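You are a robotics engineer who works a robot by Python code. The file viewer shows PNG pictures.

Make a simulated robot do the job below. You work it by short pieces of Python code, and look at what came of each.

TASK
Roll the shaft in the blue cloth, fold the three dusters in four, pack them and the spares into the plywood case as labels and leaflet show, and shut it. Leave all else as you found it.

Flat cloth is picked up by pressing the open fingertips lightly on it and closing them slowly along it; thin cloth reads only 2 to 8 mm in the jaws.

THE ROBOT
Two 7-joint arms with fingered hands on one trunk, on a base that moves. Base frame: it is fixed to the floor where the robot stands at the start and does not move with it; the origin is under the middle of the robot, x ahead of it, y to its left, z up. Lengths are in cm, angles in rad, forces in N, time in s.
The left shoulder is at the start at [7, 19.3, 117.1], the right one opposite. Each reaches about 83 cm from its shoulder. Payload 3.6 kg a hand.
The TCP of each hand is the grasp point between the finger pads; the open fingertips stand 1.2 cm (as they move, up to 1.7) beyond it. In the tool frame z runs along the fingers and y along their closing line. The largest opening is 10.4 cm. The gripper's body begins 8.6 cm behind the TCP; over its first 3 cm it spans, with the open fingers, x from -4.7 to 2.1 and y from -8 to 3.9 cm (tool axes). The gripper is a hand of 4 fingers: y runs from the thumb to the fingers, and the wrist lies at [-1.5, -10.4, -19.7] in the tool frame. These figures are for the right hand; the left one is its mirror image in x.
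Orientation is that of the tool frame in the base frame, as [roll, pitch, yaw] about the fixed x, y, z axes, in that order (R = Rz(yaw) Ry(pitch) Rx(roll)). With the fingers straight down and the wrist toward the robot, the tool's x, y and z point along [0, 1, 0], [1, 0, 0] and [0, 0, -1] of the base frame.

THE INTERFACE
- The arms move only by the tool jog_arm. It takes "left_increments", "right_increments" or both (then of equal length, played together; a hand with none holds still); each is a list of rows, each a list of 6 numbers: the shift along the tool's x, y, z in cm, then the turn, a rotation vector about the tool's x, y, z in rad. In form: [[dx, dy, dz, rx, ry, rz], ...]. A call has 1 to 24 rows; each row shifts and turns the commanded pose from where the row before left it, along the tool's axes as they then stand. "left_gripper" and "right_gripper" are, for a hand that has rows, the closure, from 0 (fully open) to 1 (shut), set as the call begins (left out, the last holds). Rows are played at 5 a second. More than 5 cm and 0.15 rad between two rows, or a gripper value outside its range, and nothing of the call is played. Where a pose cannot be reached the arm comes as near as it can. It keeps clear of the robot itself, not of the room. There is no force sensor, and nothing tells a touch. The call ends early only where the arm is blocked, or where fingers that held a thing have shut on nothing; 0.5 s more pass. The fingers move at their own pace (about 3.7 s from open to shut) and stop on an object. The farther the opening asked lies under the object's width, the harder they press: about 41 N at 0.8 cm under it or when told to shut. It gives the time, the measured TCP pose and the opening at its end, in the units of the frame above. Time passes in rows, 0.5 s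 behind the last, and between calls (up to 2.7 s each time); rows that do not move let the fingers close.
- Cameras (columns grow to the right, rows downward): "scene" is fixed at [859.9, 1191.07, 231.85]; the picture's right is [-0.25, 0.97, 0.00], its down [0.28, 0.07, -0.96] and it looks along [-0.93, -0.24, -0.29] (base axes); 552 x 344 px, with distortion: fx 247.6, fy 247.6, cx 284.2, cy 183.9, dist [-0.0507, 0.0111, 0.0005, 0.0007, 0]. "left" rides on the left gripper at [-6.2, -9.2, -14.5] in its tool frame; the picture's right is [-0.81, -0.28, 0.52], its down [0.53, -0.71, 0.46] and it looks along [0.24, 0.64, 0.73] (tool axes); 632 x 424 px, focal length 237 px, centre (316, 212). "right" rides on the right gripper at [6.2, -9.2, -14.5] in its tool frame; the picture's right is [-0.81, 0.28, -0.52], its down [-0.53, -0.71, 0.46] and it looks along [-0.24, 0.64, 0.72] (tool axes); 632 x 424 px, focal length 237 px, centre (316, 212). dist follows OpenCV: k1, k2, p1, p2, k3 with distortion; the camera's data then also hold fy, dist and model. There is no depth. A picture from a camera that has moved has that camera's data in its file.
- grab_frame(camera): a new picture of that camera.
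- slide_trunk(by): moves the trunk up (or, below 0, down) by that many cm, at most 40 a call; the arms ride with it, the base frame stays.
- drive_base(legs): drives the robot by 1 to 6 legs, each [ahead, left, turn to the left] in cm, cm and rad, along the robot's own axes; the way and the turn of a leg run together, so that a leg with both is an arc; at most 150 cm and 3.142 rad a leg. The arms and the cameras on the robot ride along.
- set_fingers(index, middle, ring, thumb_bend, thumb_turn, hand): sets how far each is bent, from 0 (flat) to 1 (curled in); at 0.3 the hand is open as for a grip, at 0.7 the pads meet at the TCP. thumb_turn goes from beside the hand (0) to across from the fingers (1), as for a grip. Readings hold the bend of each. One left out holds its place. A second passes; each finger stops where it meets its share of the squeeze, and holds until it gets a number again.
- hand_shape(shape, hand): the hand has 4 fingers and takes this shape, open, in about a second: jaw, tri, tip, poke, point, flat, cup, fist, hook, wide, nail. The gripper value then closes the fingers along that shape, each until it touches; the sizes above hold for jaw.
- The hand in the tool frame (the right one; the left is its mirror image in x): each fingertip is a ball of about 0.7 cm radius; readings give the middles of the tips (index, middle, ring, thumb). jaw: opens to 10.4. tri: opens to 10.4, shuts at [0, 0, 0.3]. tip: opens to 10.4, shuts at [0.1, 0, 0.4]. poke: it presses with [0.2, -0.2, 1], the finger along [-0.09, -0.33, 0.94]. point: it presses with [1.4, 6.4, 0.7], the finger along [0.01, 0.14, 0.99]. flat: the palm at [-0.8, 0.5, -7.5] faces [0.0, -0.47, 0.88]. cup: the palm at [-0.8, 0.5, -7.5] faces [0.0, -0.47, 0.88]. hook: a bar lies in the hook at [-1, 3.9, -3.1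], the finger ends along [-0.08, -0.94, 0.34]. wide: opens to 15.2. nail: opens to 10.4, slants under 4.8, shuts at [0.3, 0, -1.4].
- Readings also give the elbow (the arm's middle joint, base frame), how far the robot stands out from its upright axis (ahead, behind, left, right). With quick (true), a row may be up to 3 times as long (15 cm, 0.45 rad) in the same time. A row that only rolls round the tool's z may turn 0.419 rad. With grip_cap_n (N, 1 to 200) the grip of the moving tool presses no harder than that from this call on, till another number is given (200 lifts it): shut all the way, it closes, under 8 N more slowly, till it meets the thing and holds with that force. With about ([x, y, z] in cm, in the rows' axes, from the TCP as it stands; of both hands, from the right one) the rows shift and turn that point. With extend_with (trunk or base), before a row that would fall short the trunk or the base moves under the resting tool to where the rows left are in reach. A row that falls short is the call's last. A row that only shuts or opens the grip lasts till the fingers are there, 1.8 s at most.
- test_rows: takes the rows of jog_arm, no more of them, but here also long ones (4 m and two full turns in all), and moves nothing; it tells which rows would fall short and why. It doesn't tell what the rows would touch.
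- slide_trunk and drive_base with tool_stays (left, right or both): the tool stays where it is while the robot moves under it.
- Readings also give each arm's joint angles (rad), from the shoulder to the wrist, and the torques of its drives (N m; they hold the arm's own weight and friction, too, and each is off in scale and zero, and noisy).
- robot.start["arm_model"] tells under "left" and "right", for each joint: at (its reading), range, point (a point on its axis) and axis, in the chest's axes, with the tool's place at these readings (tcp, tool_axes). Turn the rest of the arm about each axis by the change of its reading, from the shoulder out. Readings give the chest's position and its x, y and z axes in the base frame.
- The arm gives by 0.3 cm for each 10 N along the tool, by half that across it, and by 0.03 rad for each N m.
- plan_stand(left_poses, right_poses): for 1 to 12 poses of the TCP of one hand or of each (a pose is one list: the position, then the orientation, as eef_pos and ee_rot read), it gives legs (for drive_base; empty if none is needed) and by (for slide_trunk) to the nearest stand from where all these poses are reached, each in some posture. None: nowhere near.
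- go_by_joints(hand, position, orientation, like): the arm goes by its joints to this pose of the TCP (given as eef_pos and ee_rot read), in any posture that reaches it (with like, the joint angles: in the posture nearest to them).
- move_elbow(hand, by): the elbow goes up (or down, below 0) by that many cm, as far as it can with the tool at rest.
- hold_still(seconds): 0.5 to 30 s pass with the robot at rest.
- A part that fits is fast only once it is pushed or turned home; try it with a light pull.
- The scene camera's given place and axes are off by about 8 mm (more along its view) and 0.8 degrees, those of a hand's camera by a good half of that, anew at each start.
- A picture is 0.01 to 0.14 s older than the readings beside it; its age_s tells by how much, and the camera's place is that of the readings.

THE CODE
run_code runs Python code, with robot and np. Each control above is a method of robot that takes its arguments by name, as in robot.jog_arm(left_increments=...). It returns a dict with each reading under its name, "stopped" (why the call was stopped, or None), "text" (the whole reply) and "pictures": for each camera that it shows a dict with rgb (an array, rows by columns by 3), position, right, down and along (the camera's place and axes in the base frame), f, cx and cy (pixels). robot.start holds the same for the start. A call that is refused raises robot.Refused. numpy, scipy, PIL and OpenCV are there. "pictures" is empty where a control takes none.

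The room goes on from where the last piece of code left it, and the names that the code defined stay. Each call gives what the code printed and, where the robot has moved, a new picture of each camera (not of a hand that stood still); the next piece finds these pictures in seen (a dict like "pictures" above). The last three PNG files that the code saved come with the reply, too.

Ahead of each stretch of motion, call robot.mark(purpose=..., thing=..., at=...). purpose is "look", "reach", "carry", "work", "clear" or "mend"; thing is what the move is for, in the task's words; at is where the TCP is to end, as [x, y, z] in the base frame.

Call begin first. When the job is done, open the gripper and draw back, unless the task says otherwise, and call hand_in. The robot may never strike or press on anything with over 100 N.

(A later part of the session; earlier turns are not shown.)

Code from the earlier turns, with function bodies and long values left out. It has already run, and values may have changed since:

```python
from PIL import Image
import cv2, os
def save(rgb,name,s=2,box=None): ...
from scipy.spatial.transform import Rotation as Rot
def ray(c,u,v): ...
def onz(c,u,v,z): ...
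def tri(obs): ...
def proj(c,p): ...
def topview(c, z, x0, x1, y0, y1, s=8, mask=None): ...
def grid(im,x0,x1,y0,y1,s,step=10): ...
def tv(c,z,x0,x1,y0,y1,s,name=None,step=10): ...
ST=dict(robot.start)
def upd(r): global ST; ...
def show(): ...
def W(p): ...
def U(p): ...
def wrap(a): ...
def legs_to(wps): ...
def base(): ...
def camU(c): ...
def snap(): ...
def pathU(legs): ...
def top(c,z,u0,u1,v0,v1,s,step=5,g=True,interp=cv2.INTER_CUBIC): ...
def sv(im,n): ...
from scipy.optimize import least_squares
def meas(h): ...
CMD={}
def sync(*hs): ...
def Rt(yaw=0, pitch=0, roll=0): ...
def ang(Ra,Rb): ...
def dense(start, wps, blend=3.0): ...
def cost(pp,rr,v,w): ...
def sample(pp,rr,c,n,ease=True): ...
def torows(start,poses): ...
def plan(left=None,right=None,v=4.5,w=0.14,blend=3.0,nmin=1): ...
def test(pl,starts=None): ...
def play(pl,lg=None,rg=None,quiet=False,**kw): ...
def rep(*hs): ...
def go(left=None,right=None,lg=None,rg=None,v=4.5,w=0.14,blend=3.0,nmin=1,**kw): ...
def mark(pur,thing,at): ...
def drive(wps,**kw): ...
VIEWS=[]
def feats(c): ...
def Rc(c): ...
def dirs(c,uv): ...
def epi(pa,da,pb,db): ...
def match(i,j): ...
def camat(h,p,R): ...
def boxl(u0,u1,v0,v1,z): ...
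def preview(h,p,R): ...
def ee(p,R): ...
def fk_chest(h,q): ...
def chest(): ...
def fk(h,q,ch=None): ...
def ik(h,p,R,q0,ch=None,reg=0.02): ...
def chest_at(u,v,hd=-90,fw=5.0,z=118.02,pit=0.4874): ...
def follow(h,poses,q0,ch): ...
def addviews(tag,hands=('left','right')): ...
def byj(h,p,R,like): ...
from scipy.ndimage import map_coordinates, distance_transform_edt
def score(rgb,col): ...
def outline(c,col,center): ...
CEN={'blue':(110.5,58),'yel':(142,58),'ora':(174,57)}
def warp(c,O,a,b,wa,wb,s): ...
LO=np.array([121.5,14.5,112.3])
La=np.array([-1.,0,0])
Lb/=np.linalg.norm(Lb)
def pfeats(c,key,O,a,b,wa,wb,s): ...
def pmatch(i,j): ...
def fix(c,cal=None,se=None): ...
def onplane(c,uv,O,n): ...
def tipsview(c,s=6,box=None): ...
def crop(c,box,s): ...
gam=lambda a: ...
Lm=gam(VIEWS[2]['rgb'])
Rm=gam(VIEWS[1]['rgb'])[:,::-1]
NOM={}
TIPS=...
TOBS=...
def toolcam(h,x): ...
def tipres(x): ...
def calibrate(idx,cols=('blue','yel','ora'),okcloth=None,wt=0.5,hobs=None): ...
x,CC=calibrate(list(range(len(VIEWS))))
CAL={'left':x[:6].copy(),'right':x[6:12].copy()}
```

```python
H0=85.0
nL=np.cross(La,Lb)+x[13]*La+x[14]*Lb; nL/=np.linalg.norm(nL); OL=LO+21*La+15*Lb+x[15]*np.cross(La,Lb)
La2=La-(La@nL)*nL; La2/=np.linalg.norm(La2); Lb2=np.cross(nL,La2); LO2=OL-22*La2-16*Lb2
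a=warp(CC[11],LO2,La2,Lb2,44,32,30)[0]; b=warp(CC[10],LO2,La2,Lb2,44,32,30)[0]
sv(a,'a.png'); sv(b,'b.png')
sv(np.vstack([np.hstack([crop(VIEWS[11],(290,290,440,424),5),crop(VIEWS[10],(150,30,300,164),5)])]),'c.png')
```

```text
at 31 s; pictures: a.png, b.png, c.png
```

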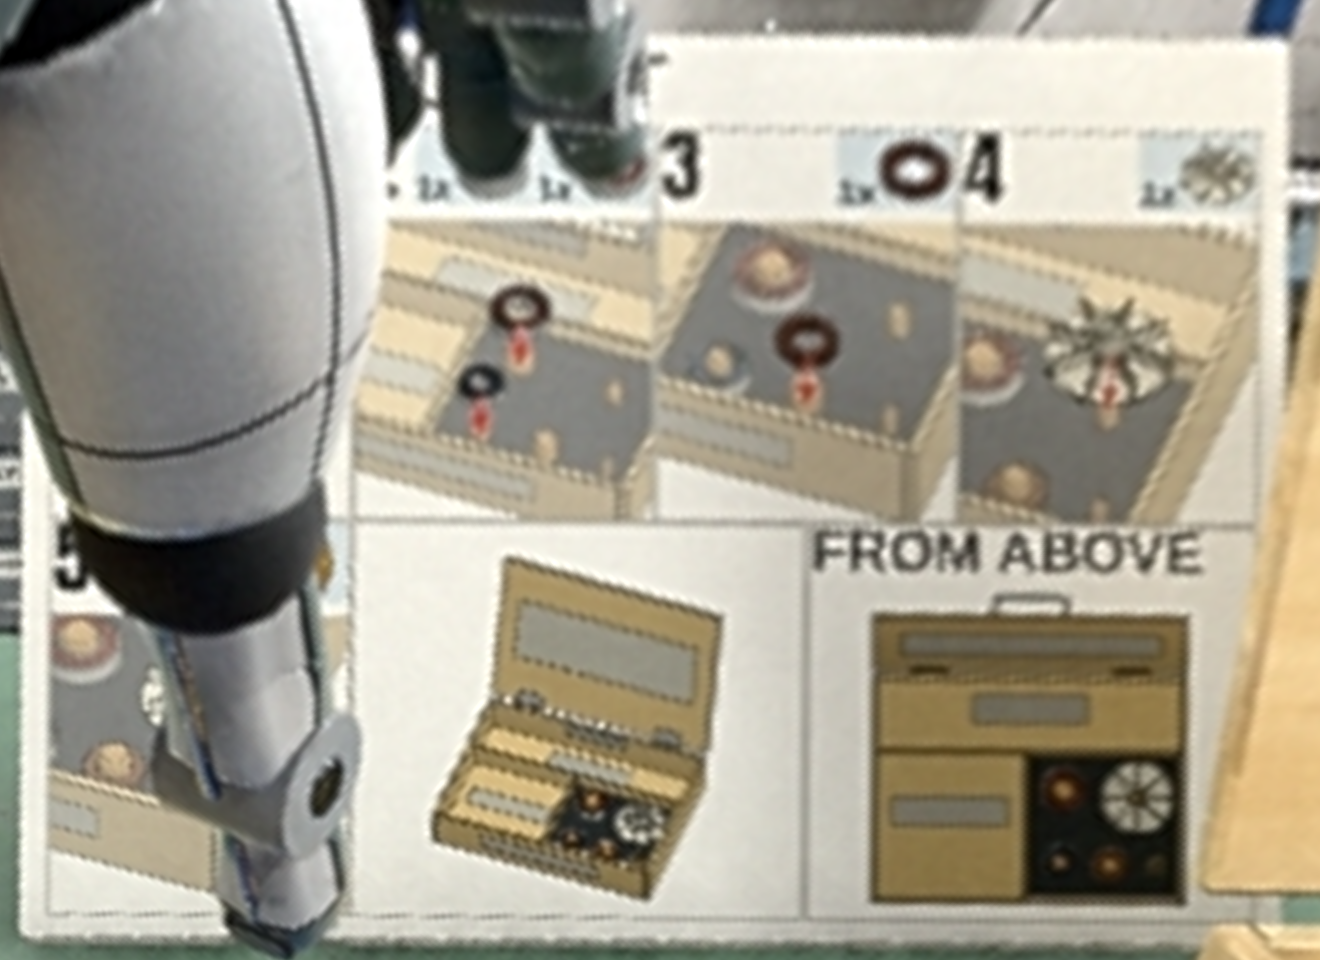

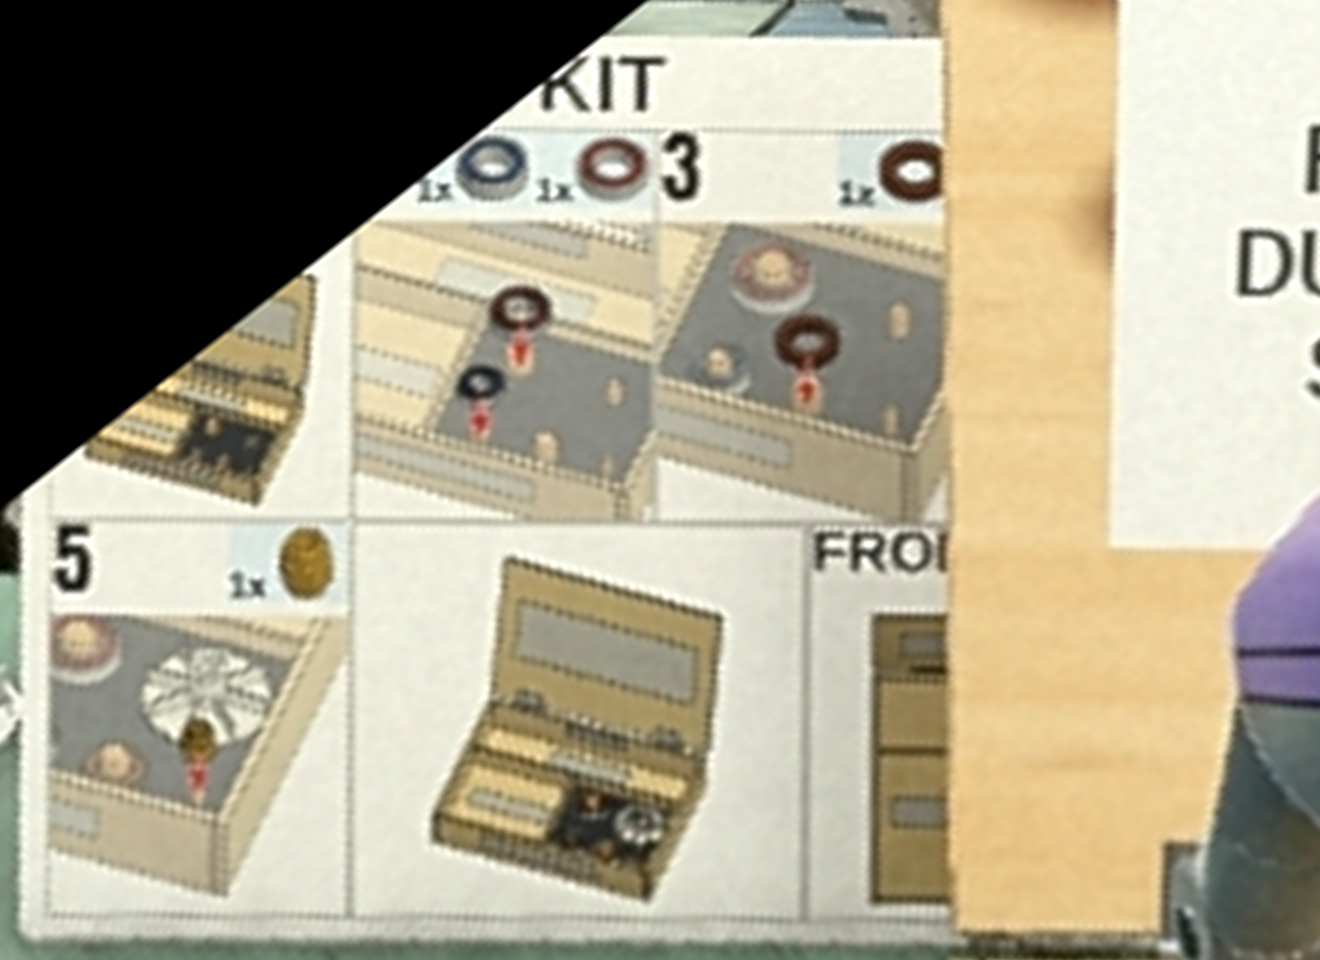

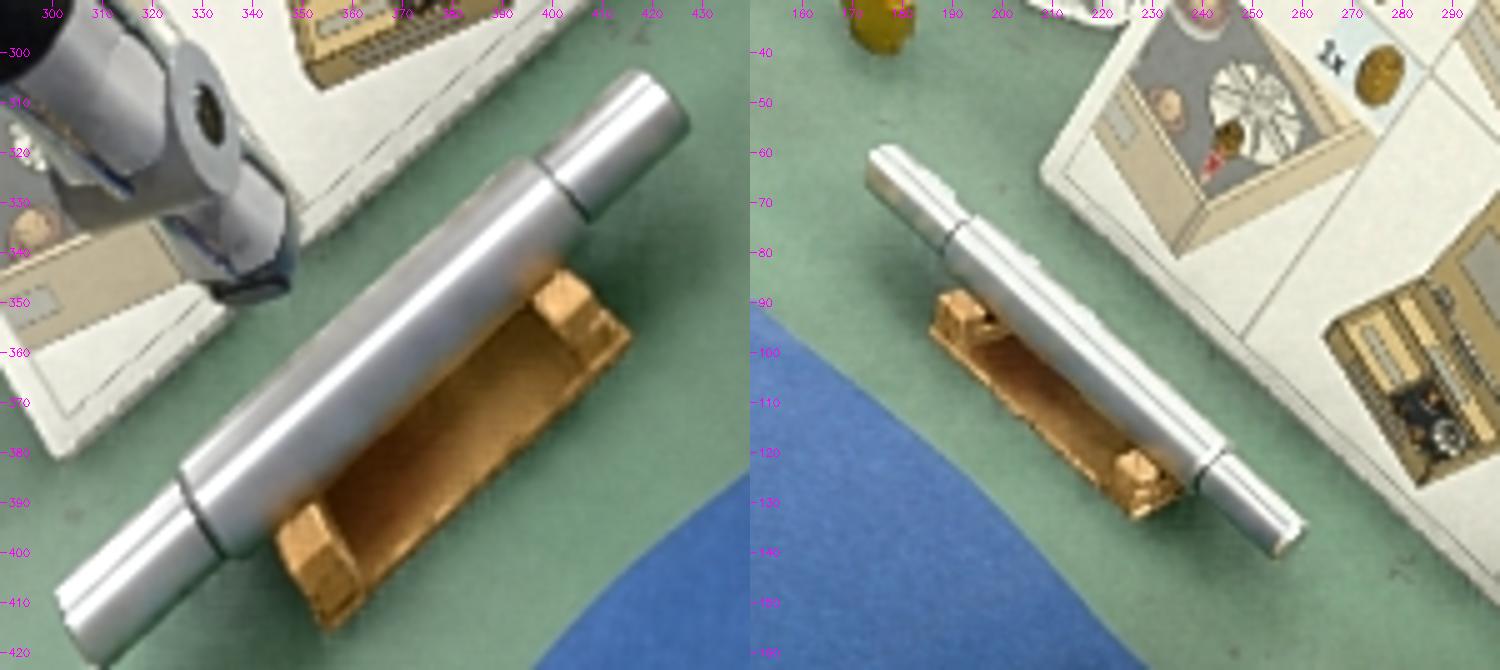

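```python
A=tri([(CC[11],305.5,415.5),(CC[10],175.5,62)]); B=tri([(CC[11],422.5,309.5),(CC[10],258,137.5)]); print(A,B)
A2=tri([(CC[11],331,391.5),(CC[10],191.5,77.5)]); B2=tri([(CC[11],400.5,328.5),(CC[10],241,123)]); print(A2,B2)
m=(A[0]+B[0])/2; print(m,((m-CC[11]['position'])@CC[11]['along'])*20.5/236.6)
print('cradle',onz(CC[11],416,357,85.4),onz(CC[11],356,414,85.4),tri([(CC[11],402,348),(CC[10],227,122.5)]))
OUT={}
for col in CEN:
    for i in range(6,12):
        o=outline(VIEWS[i],col,CEN[col])
        if o is None: continue
        Pp=onplane(CC[i],o[0],np.array([0,0,85.]),np.array([0,0,1.])); OUT.setdefault(col,[]).append(Pp)
    Pp=np.concatenate(OUT[col]); OUT[col]=Pp
    print(col,[Pp[np.argmax(Pp[:,:2]@np.array(d))][:2].round(1) for d in ((1,-1),(-1,-1),(-1,1),(1,1))])
sv(np.vstack([top(CC[9],85,40,195,5,80,9),top(CC[8],85,40,195,5,80,9)]),'a.png')
```

```text
(array([121.27,  37.12,  87.69]), [0.06, 0.06]) (array([101.46,  37.09,  87.47]), [0.1, 0.1])
(array([117.21,  37.49,  87.94]), [0.01, 0.01]) (array([105.51,  37.29,  87.64]), [0.01, 0.01])
[111.365  37.105  87.58 ] 2.646558243457397
cradle [106.47254148  39.77535138  85.4       ] [116.10430347  39.63360279  85.4       ] (array([107.15,  39.1 ,  87.01]), [0.0, 0.0])
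blue [array([123.8,  44. ]), array([96.8, 44.5]), array([98. , 71.7]), array([124.8,  70.8])]
yel [array([154.9,  45.4]), array([128.9,  45.1]), array([128.6,  70.9]), array([154.4,  71.6])]
ora [array([186.1,  58.9]), array([158.9,  51.4]), array([160.9,  67.5]), array([187. ,  68.1])]
at 31 s; pictures: a.png
```

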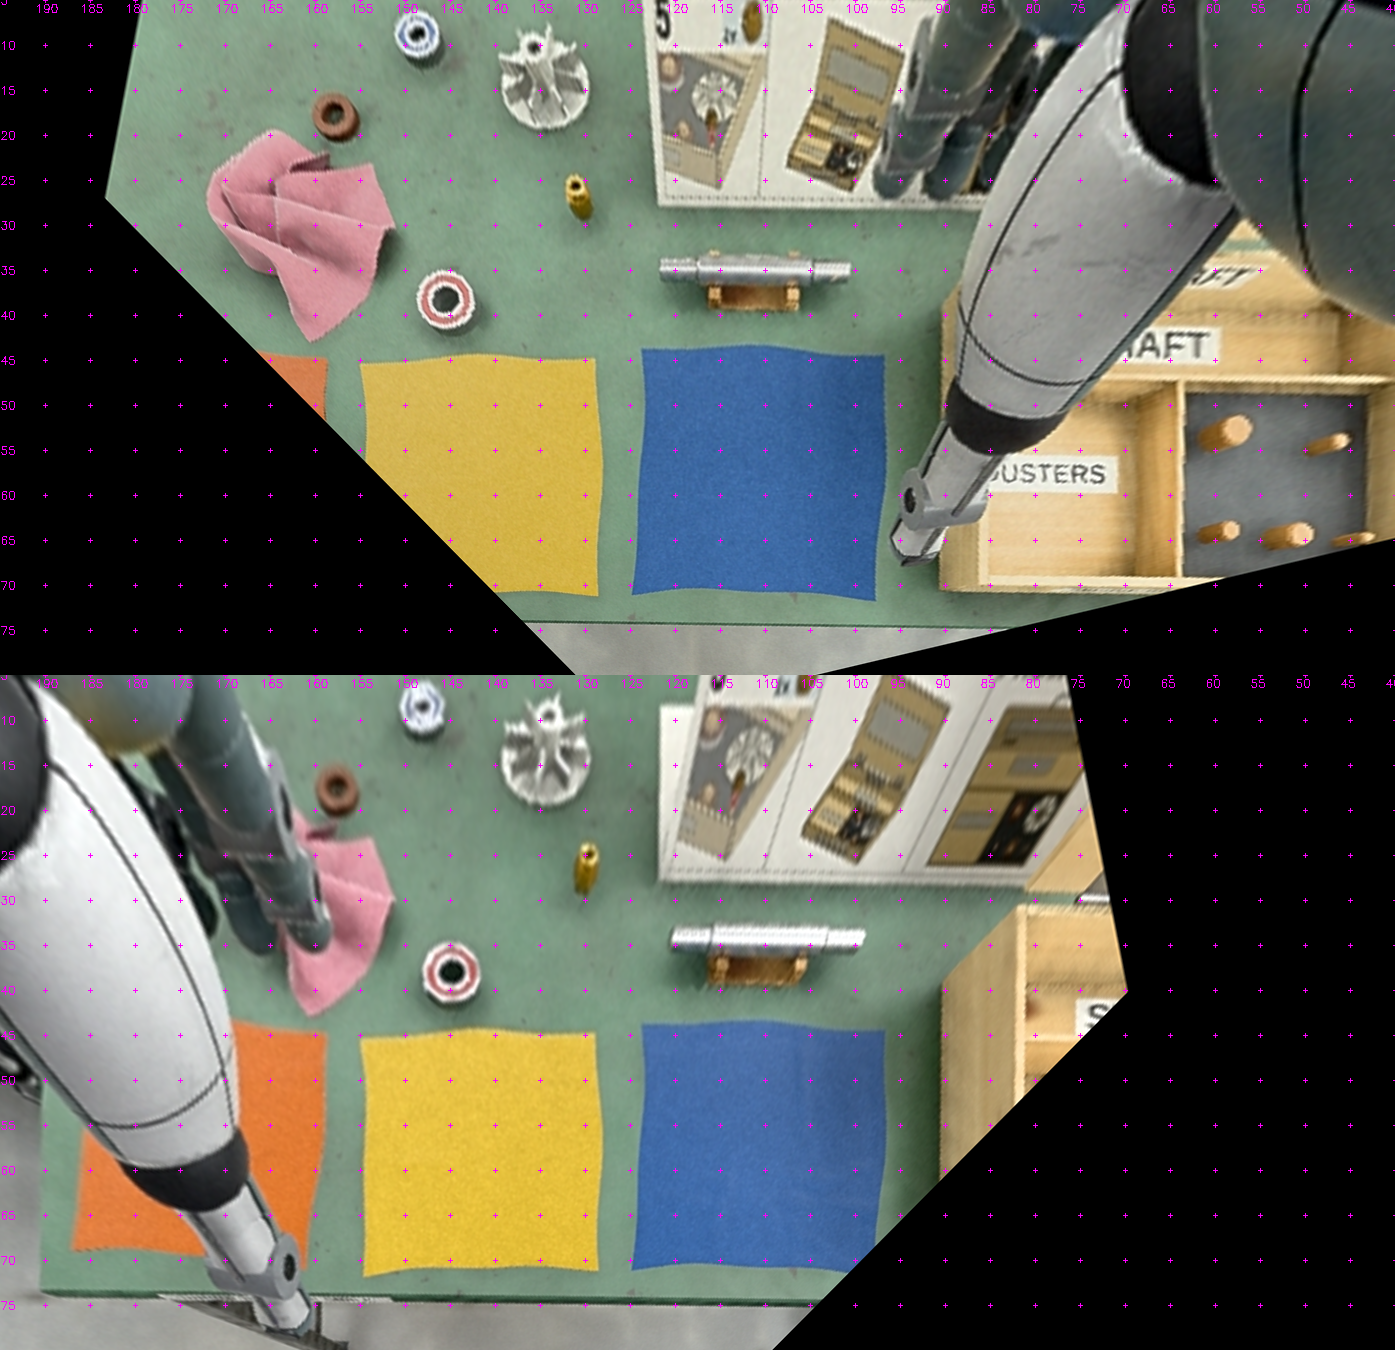

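```python
def look(tag=None,hands=('left','right')):
    out={}
    for h in hands:
        r=robot.grab_frame(camera=h); upd(r); c=camU(r['pictures'][h]); c['hand']=h; c['stand']=tuple(ST['robot x, y, heading']); c['tag']=tag; c['tool']=meas(h); c['tips']=np.array(ST[h+'_fingertips'])
        RAW.append(c); out[h]=fix(c)
    return out
RAW=[]
def tips(h):
    p,R=meas(h); return p+np.array(ST[h+'_fingertips'])@R.T
def trunk(by,**kw):
    r=upd(robot.slide_trunk(by=float(by),**kw)); 
    sync(); print('trunk',ST['trunk travel left (down, up)'],chest()[0].round(1)); return r
mark('reach','the shaft',(110.6,37.3,88))
trunk(-6)
pl=plan(left=[((110.6,38.3,94),Rt(0,12))]); print(test(pl)); 
t=test(plan(left=[((110.6,38.3,94),Rt(0,12)),((110.6,37.2,88),Rt(0,10))])); print(t)
if t.startswith('every'):
    play(pl,lg=0.54)
    print(ST['left_fingertips'],ST['left_width'],ST['left_bend'])
```

```text
trunk [-44.4, 9.2] [108.5 104.1 122.2]
every row is in reach
left fingertips at the last pose, as now bent (base frame): [[93.4, 66.5, 94.8], [95.0, 67.0, 94.7], [96.6, 67.5, 95.1], [90.2, 77.6, 92.4]]
every row is in reach
left fingertips at the last pose, as now bent (base frame): [[93.7, 65.5, 88.6], [95.4, 65.9, 88.5], [97.0, 66.5, 88.9], [90.5, 76.6, 86.6]]
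left at [110.58  38.22  93.91] err [-0.02 -0.08 -0.09] rot err [0.004 0.    0.003] w 4.69 q [ 1.33  0.04 -0.67  1.18  0.07 -1.2   0.64] elb [127.  76. 104.]
[[-0.55, 2.97, 0.36], [1.11, 3.15, 0.28], [2.68, 3.18, -0.02], [0.05, -3.13, 0.32]] 4.69 [0.52, 0.52, 0.51, 0.52, 1.0]
at 34 s; pictures: scene, right, left
```

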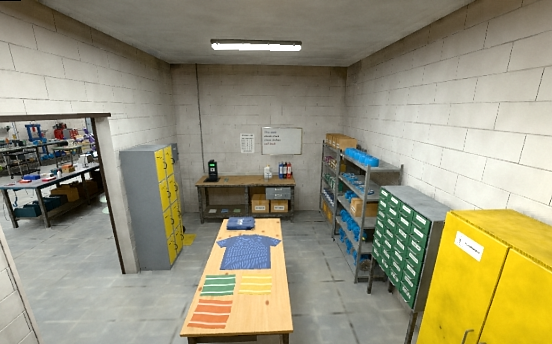

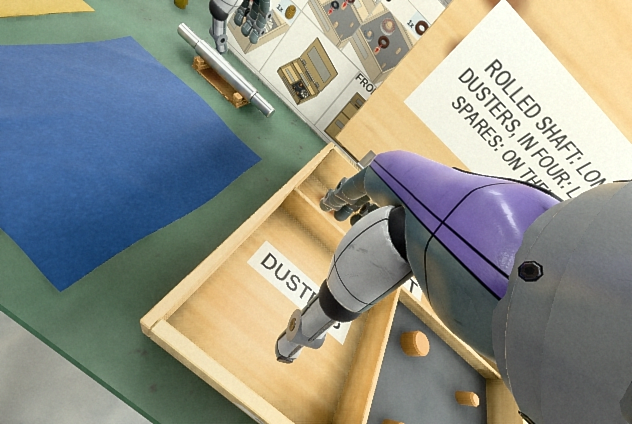

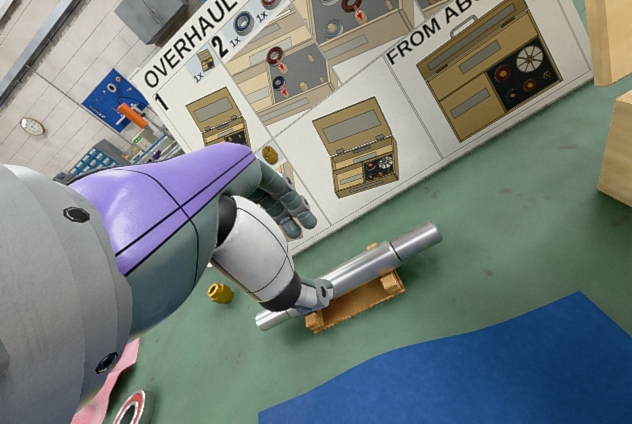

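```python
V7=look('V7'); 
print(tri([(V7['left'],436.5,232),(CC[11],422.5,309.5),(CC[10],258,137.5)]),tri([(V7['left'],259,321),(CC[11],305.5,415.5),(CC[10],175.5,62)]))
sv(warp(V7['left'],LO2,La2,Lb2,44,32,30)[0],'a.png')
mark('reach','the shaft',(110.9,37.15,87.75))
go(left=[((110.9,37.15,87.75),Rt(0,5))],v=2.5)
def grip(h,g,n=1,**kw):
    a={h+'_increments':[[0]*6]*n,h+'_gripper':float(g)}; r=upd(robot.jog_arm(**a,**kw)); rep(h); print(ST[h+'_fingertips'],ST[h+'_bend']); return r
grip('left',1.0,grip_cap_n=30)
```

```text
(array([101.53,  37.28,  87.53]), [0.19, 0.04, 0.21]) (array([121.34,  37.05,  87.72]), [0.17, 0.14, 0.03])
left at [110.87  37.18  87.59] err [-0.03  0.03 -0.16] rot err [-0.003  0.005  0.003] w 4.69 q [ 1.38 -0.03 -0.65  0.85  0.13 -1.05  0.59] elb [125.  75. 105.]
left at [110.88  37.19  87.57] err [-0.02  0.04 -0.18] rot err [-0.003  0.005  0.001] w 2.02 q [ 1.38 -0.03 -0.65  0.85  0.13 -1.05  0.58] elb [125.  75. 105.]
[[-0.46, 1.8, 0.43], [1.05, 1.78, 0.29], [2.73, 1.81, -0.03], [-0.04, -1.75, 0.2]] [0.62, 0.62, 0.62, 0.62, 1.0]
at 37 s; pictures: scene, left, a.png
```

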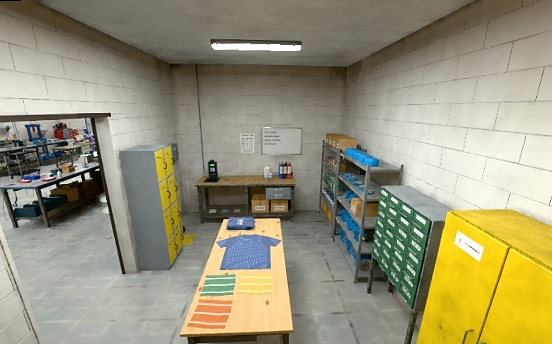

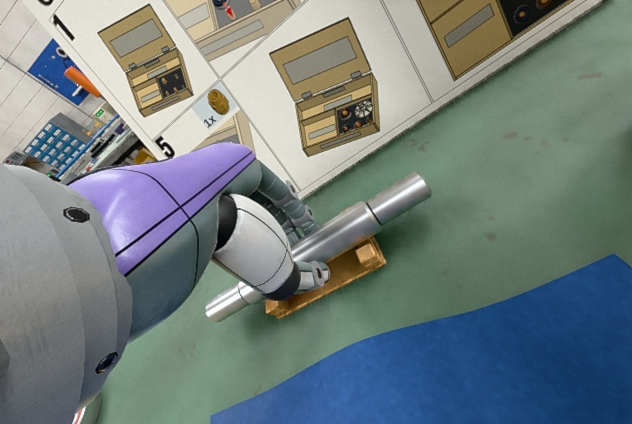

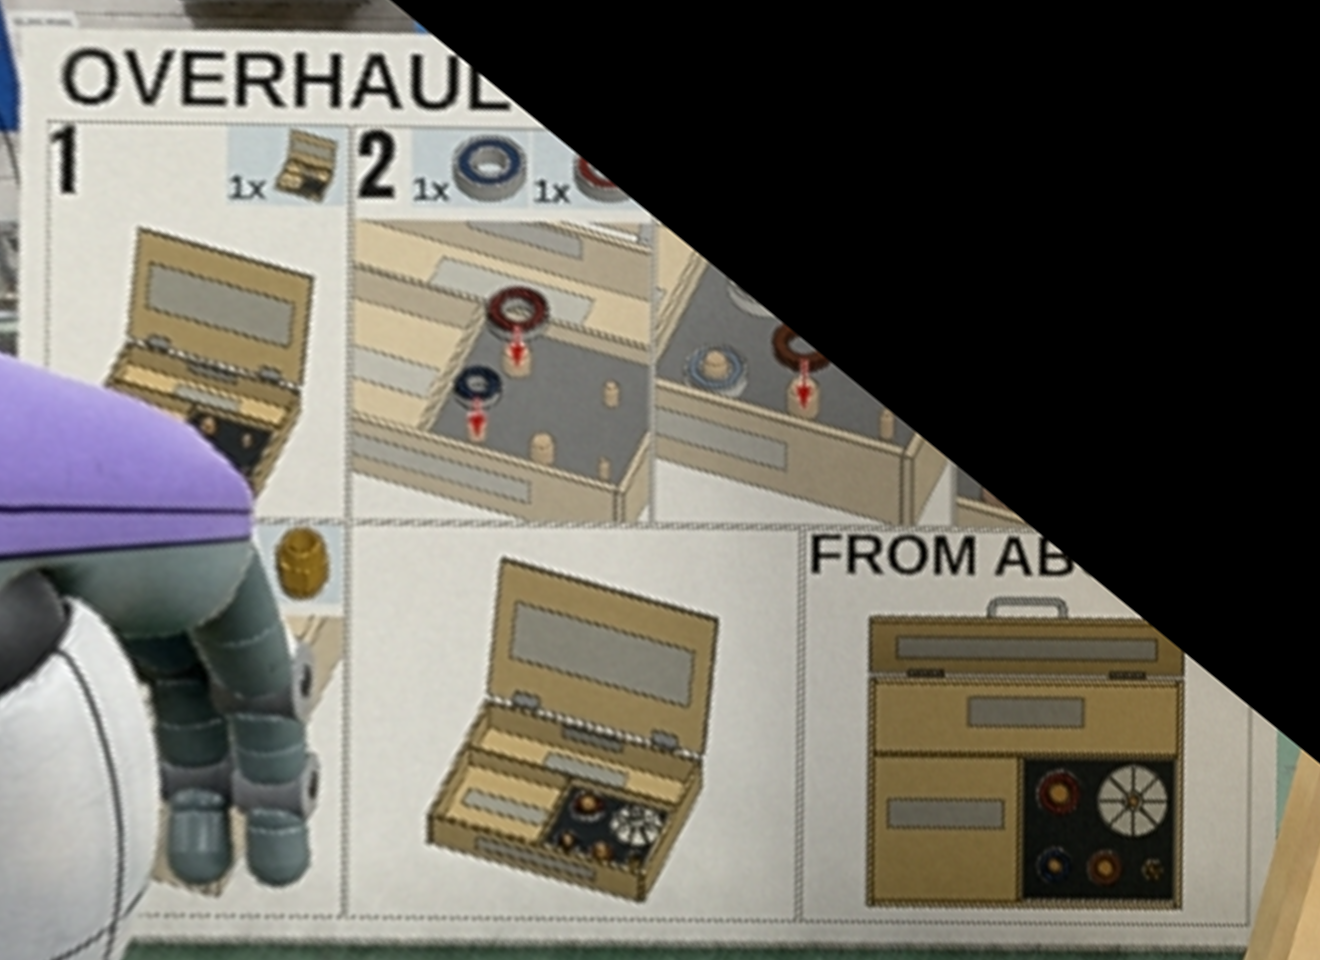

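```python
mark('carry','the shaft',(110.7,61,86.6))
go(left=[((110.9,37.3,92),Rt(0,5)),((110.8,50,93),Rt(-1,5)),((110.7,61,92),Rt(-1.7,3)),((110.7,61,88.3),Rt(-1.7,3))],v=2.5,blend=2)
print(ST['left_fingertips'])
```

```text
left at [110.57  60.95  88.16] err [-0.13 -0.05 -0.14] rot err [-0.     0.002  0.003] w 1.83 q [ 0.92  0.31 -0.86  2.04  0.05 -1.67  0.89] elb [135.  86.  96.]
[[-0.23, 1.67, 0.38], [1.14, 1.7, 0.31], [2.72, 1.63, 0.0], [0.13, -1.78, 0.35]]
at 41 s; pictures: scene, left
```

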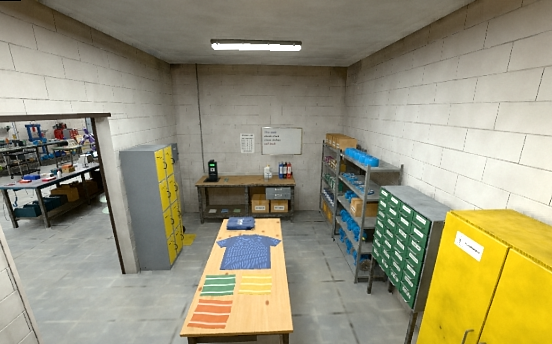

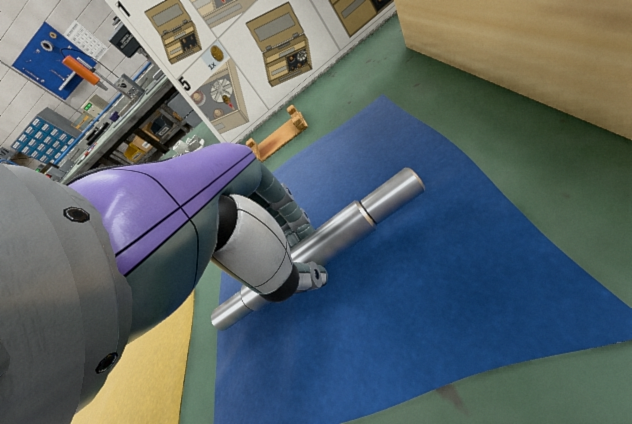

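```python
V=look('hover'); sv(np.hstack([V['left']['rgb'],V['right']['rgb']]).astype(np.uint8),'a.png')
def dots(c,pts,im=None,s=1,col=(255,0,0)):
    im=cv2.resize(np.asarray(c['rgb']).astype(np.uint8),None,fx=s,fy=s,interpolation=cv2.INTER_CUBIC) if im is None else im
    for q in proj(c,np.array(pts,float)): 
        if abs(q).max()<3000: cv2.circle(im,(int((q[0]+.5)*s),int((q[1]+.5)*s)),2,col,-1)
    return im
p,R=meas('left'); ends=[p+R@[s*10+0.45,0,0] for s in (-1,1)]
sv(np.vstack([dots(V['left'],ends,s=2),dots(V['right'],ends,s=2)]),'a.png')
```

```text
at 41 s; pictures: a.png
```

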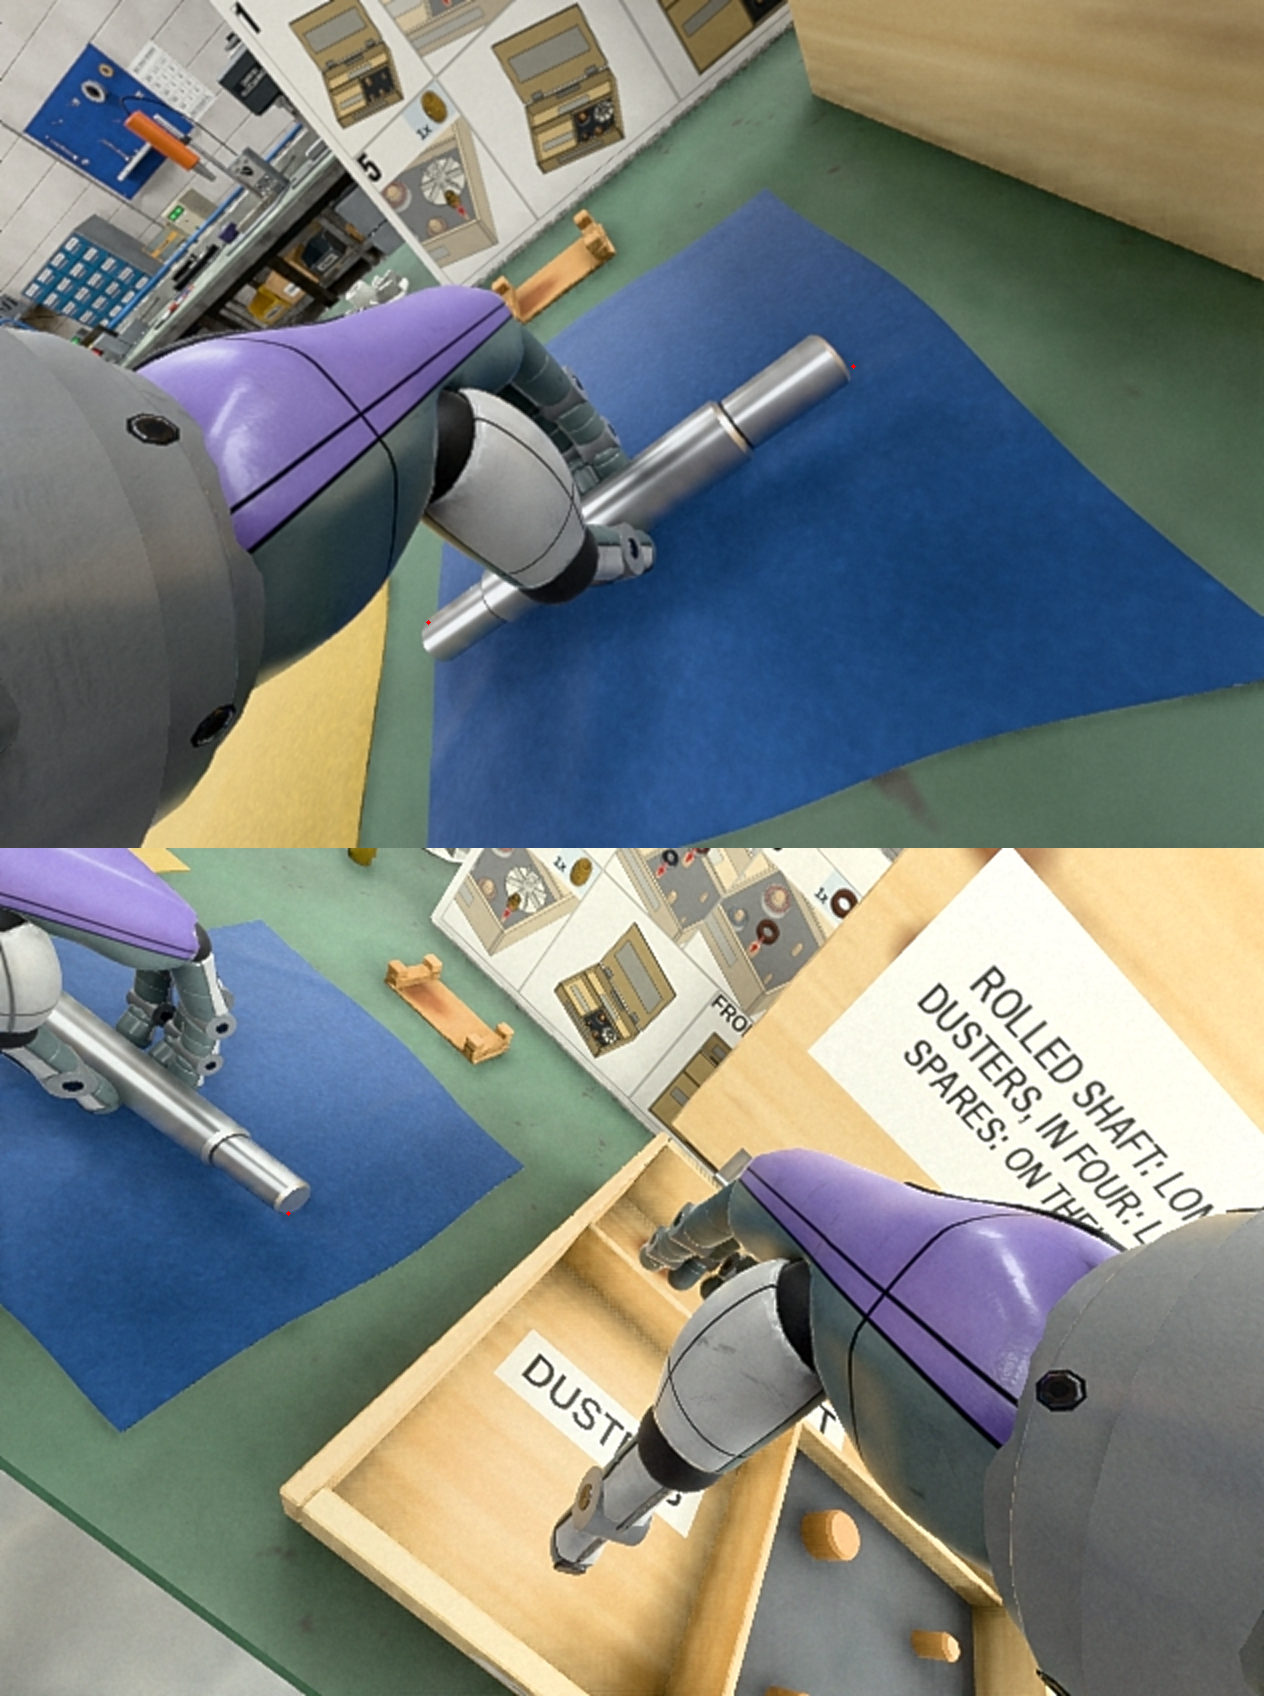

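```python
E1=tri([(V['left'],416.5,178),(V['right'],146.5,175)]); print(E1)
o,d=ray(V['left'],216,320); ts=np.linspace(15,35,2000); Ls=np.linalg.norm(o+ts[:,None]*d-E1[0],axis=1); k=np.argmin(abs(Ls-19.9)); E2=o+ts[k]*d; print(E2,(E1[0]+E2)/2,meas('left')[0])
ax=(E2-E1[0]); ax/=np.linalg.norm(ax); print(ax)
```

```text
(array([101.35,  60.64,  88.52]), [0.05, 0.05])
[121.22248694  61.3070987   87.68538738] [111.28624347  60.97354935  88.10269369] [110.56836966  60.95328155  88.16      ]
[ 0.99855776  0.03352054 -0.04193783]
at 41 s; pictures: none, as the robot has not moved
```

```python
want=np.array([np.cos(np.radians(-1.7)),np.sin(np.radians(-1.7)),0]); Q=Rot.from_rotvec(np.cross(ax,want)).as_matrix()
mark('carry','the shaft',(110.6,61,86.45))
go(left=[((110.6,61,86.45),Q@CMD['left'][1])],v=0.6)
print(tips('left'))
mark('clear','the shaft',(110.6,61,92))
grip('left',0.6)
```

```text
left at [110.51  60.88  86.48] err [-0.09 -0.12  0.03] rot err [-0.002  0.     0.002] w 1.83 q [ 0.91  0.32 -0.89  2.01  0.05 -1.61  0.84] elb [135.  86.  96.]
[[110.14133084  59.21689446  86.17891473]
 [111.4991403   59.06713505  86.30785505]
 [113.06627978  59.01129712  86.67981736]
 [110.81776548  62.61643831  86.0427613 ]]
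left at [110.51  60.96  86.35] err [-0.09 -0.04 -0.1 ] rot err [-0.002  0.     0.004] w 4.12 q [ 0.91  0.32 -0.9   2.    0.05 -1.61  0.84] elb [135.  86.  96.]
[[-0.41, 2.77, 0.42], [1.07, 2.77, 0.37], [2.83, 2.82, -0.06], [0.01, -2.88, 0.35]] [0.54, 0.54, 0.54, 0.56, 1.0]
at 44 s; pictures: scene, left
```

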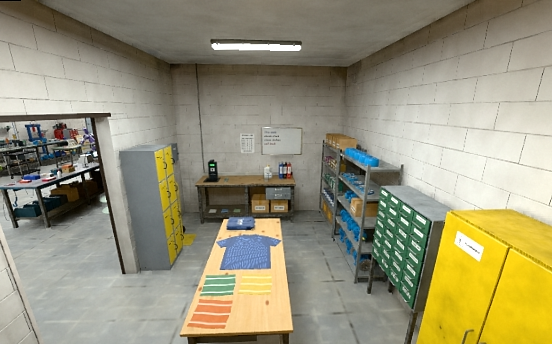

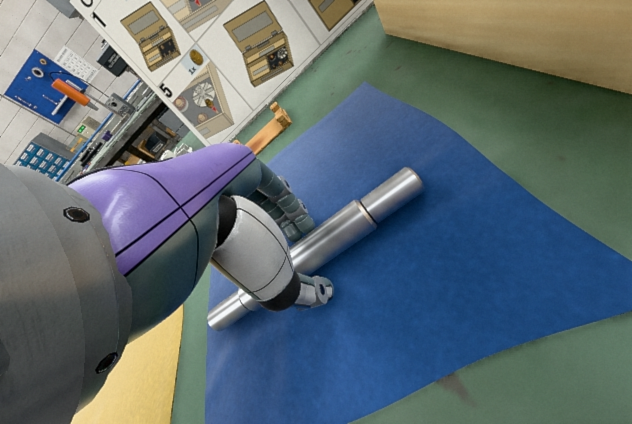

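```python
mark('reach','the blue cloth',(120.5,68,88))
trunk(7)
rep()
pl=plan(left=[((120.3,68.0,88.5),Rt(-14,0))],right=[((95,66,100),Rt(14,0)),((102.6,68.5,88.5),Rt(14,0))],blend=6)
t=test(pl); print(t)
if t.startswith('every'): play(pl,lg=0.70,rg=0.70)
```

```text
trunk [-51.4, 2.2] [108.5 107.9 129.7]
left at [110.52  61.    93.12] err [0. 0. 0.] rot err [0. 0. 0.] w 4.24 q [ 0.57  0.1  -0.62  1.86 -0.09 -1.5   0.53] elb [129.  93. 101.]
right at [ 84.    62.03 105.78] err [0. 0. 0.] rot err [0. 0. 0.] w 10.38 q [ 0.8   0.97 -0.46  2.08  0.91 -1.4   0.49] elb [ 64.  94. 115.]
every row is in reach
left fingertips at the last pose, as now bent (base frame): [[91.3, 100.7, 88.3], [93.0, 100.7, 88.3], [94.5, 100.8, 88.7], [91.4, 106.3, 88.4]]
right fingertips at the last pose, as now bent (base frame): [[78.4, 93.4, 88.4], [77.0, 92.4, 88.3], [75.6, 91.4, 88.7], [71.5, 103.0, 88.4]]
left at [120.28  67.88  88.64] err [-0.02 -0.12  0.14] rot err [-0.006 -0.002  0.002] w 3.18 q [ 0.32  0.49 -0.51  2.09  0.23 -1.31  0.44] elb [141. 100. 102.]
right at [102.6   68.34  88.62] err [-0.   -0.16  0.12] rot err [-0.002  0.003 -0.007] w 3.04 q [ 0.58  0.54 -0.9   2.06  0.18 -1.35  0.78] elb [ 75.  94. 104.]
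at 48 s; pictures: scene, right, left
```

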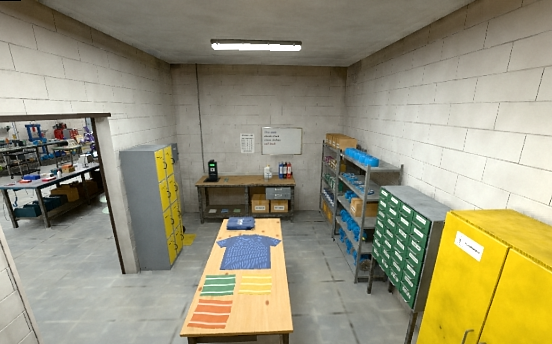

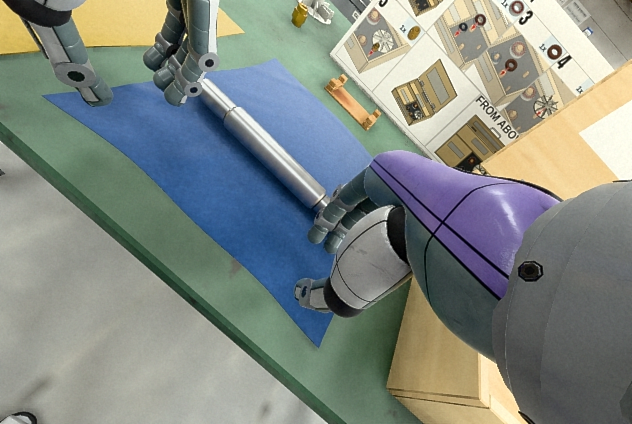

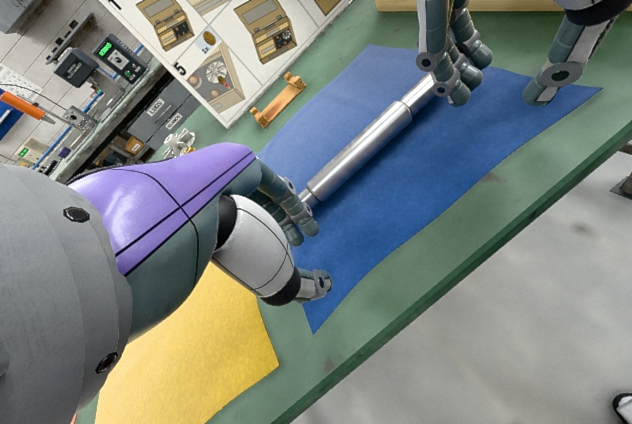

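```python
V=look('flap0')
def topt(c,z,u0,u1,v0,v1,s,pts=(),step=5):
    im=top(c,z,u0,u1,v0,v1,s,step)
    for p in pts: cv2.circle(im,(int((u1-p[0])*s),int((p[1]-v0)*s)),int(0.7*s),(255,0,0),1)
    return im
T=np.vstack([tips('left'),tips('right')]); print(T.round(2))
sv(np.hstack([topt(V['left'],85.1,93,130,52,77,20,T),topt(V['right'],85.1,93,130,52,77,20,T)]),'a.png')
```

```text
[[119.17  65.87  88.21]
 [120.8   65.38  88.27]
 [122.37  64.95  88.71]
 [120.87  70.09  88.34]
 [103.66  66.25  88.22]
 [102.07  65.96  88.17]
 [100.55  65.46  88.65]
 [101.96  70.58  88.23]]
at 48 s; pictures: a.png
```

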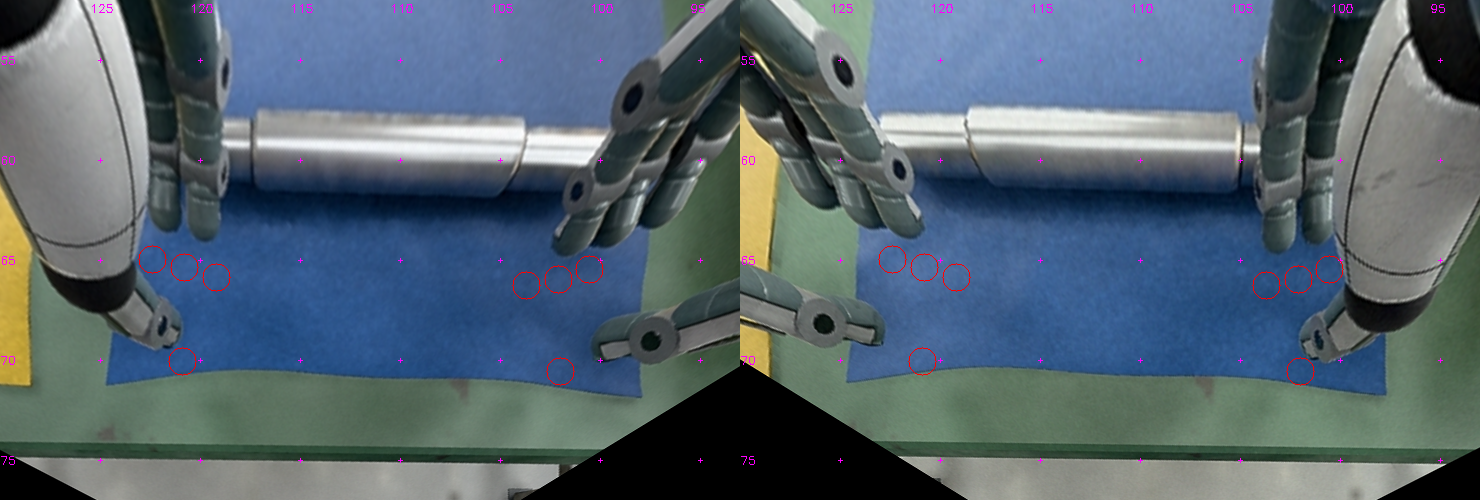

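```python
mark('reach','the blue cloth',(120.3,68,86))
go(left=[((120.3,68.0,85.95),None)],right=[((102.6,68.5,85.95),None)],v=0.8)
for h in ('left','right'): print(ST[h+'_fingertips'],ST[h+'_bend'],tips(h)[:,2].round(2),ST[h+'_joint torques'])
```

```text
left at [120.28  67.92  86.2 ] err [-0.02 -0.08  0.25] rot err [-0.008 -0.003  0.002] w 3.21 q [ 0.3   0.48 -0.52  2.03  0.2  -1.23  0.44] elb [141. 101. 101.]
right at [102.58  68.32  86.21] err [-0.02 -0.18  0.26] rot err [-0.004  0.001 -0.007] w 3.08 q [ 0.55  0.53 -0.91  1.99  0.14 -1.27  0.79] elb [ 75.  95. 103.]
[[-0.6, 2.21, 0.44], [1.1, 2.3, 0.39], [2.73, 2.34, -0.05], [0.04, -2.29, 0.29]] [0.59, 0.58, 0.58, 0.58, 1.0] [85.77 85.83 86.28 85.9 ] [6.71, 2.29, 3.01, 4.4, -0.05, 0.24, 0.02]
[[0.64, 2.14, 0.34], [-1.07, 2.19, 0.46], [-2.67, 2.32, -0.02], [-0.09, -2.33, 0.39]] [0.58, 0.58, 0.58, 0.58, 1.0] [85.88 85.76 86.24 85.81] [7.24, 0.92, 2.17, 3.15, 0.14, 0.14, -0.1]
at 49 s; pictures: scene, right, left
```

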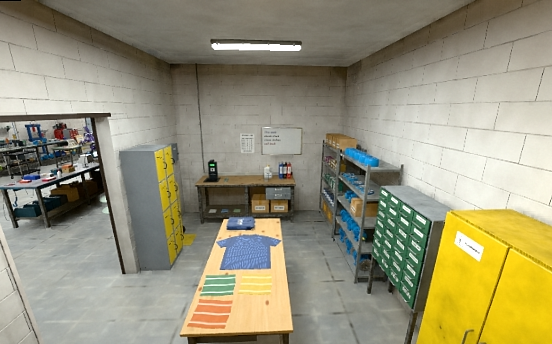

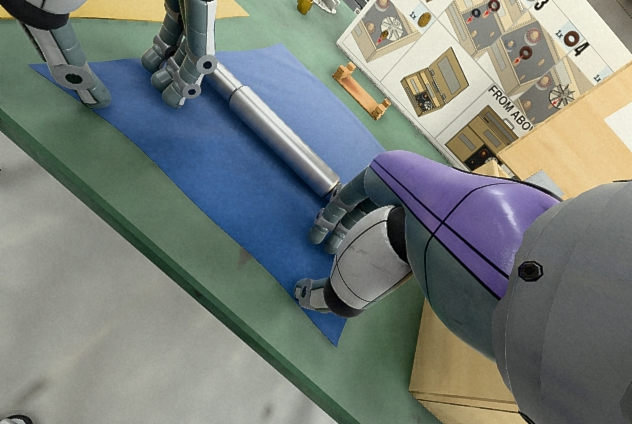

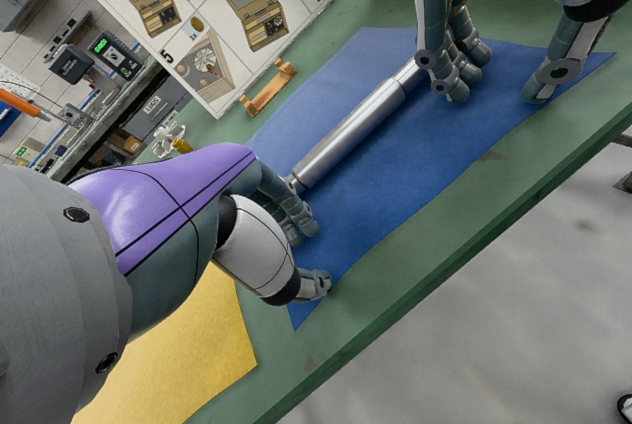

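```python
def along(h,d):
    p,R=CMD[h]; return p+R@np.array(d,float)
def seq(h,ds):
    p,R=CMD[h]; return [(p+R@np.array(d,float),R) for d in ds]
mark('work','the blue cloth',(120,66.6,85.8))
ds=[(0,0.2*k,0.15) for k in (0.5,1.5,2.7,3.9,5.1,6.3,6.5,6.5)]
play({'left':seq('left',ds),'right':seq('right',ds)},lg=1,rg=1,grip_cap_n=25)
for h in ('left','right'): print(ST[h+'_fingertips'],ST[h+'_bend'],tips(h)[:,2].round(2))
```

```text
left at [119.87  66.71  86.32] err [-0.12 -0.03  0.52] rot err [-0.007 -0.002 -0.   ] w 0.0 q [ 0.34  0.46 -0.53  1.99  0.21 -1.23  0.43] elb [140. 100. 101.]
right at [102.95  67.11  86.25] err [ 0.03 -0.13  0.45] rot err [-0.004  0.001 -0.007] w 0.0 q [ 0.57  0.51 -0.9   1.95  0.16 -1.26  0.77] elb [ 76.  94. 103.]
[[-0.57, 0.34, 0.5], [1.1, 0.13, 0.47], [2.73, 0.0, 0.02], [0.09, -0.88, 0.5]] [0.69, 0.71, 0.72, 0.7, 1.0] [85.82 85.86 86.31 85.81]
[[0.5, 0.33, 0.4], [-0.9, 0.12, 0.4], [-2.81, 0.03, 0.09], [-0.01, -0.95, 0.4]] [0.7, 0.71, 0.72, 0.7, 1.0] [85.85 85.85 86.17 85.85]
at 51 s; pictures: scene, right, left
```

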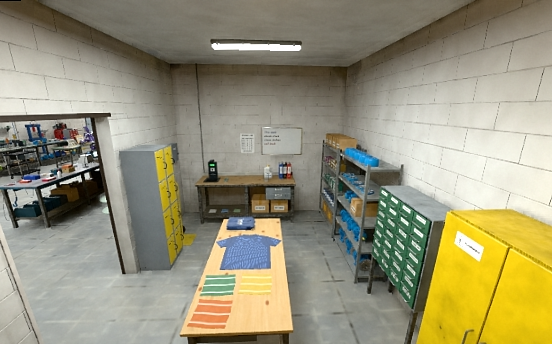

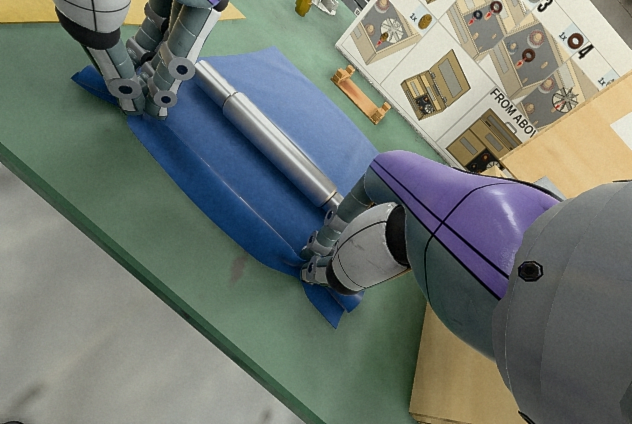

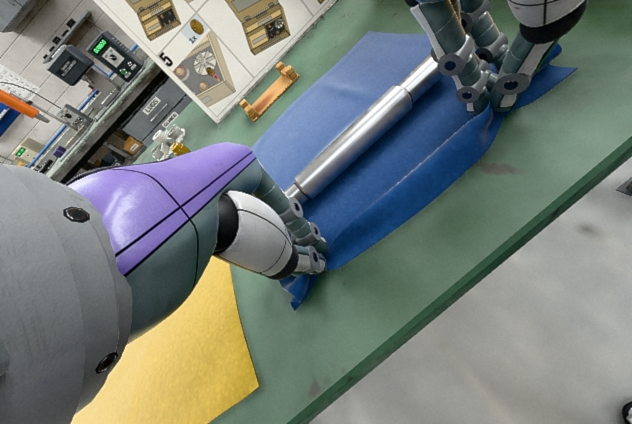

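```python
mark('work','the blue cloth',(120,64.8,89))
go(left=[((120.0,66.2,87.5),None),((120.0,64.8,89.3),None)],right=[((102.9,66.7,87.5),None),((102.9,65.2,89.3),None)],v=0.8,blend=1)
V=look('flap1')
sv(np.vstack([crop(V['left'],(240,0,632,340),2.5),crop(V['right'],(0,0,392,340),2.5)]),'a.png')
```

```text
left at [119.95  64.71  89.49] err [-0.05 -0.09  0.19] rot err [-0.006 -0.003  0.002] w 0.0 q [ 0.42  0.45 -0.51  2.    0.26 -1.32  0.41] elb [140.  97. 102.]
right at [102.87  64.99  89.53] err [-0.03 -0.21  0.23] rot err [-0.002  0.003 -0.007] w 0.0 q [ 0.66  0.5  -0.88  1.96  0.24 -1.34  0.75] elb [ 76.  92. 104.]
at 54 s; pictures: scene, right, left, a.png
```

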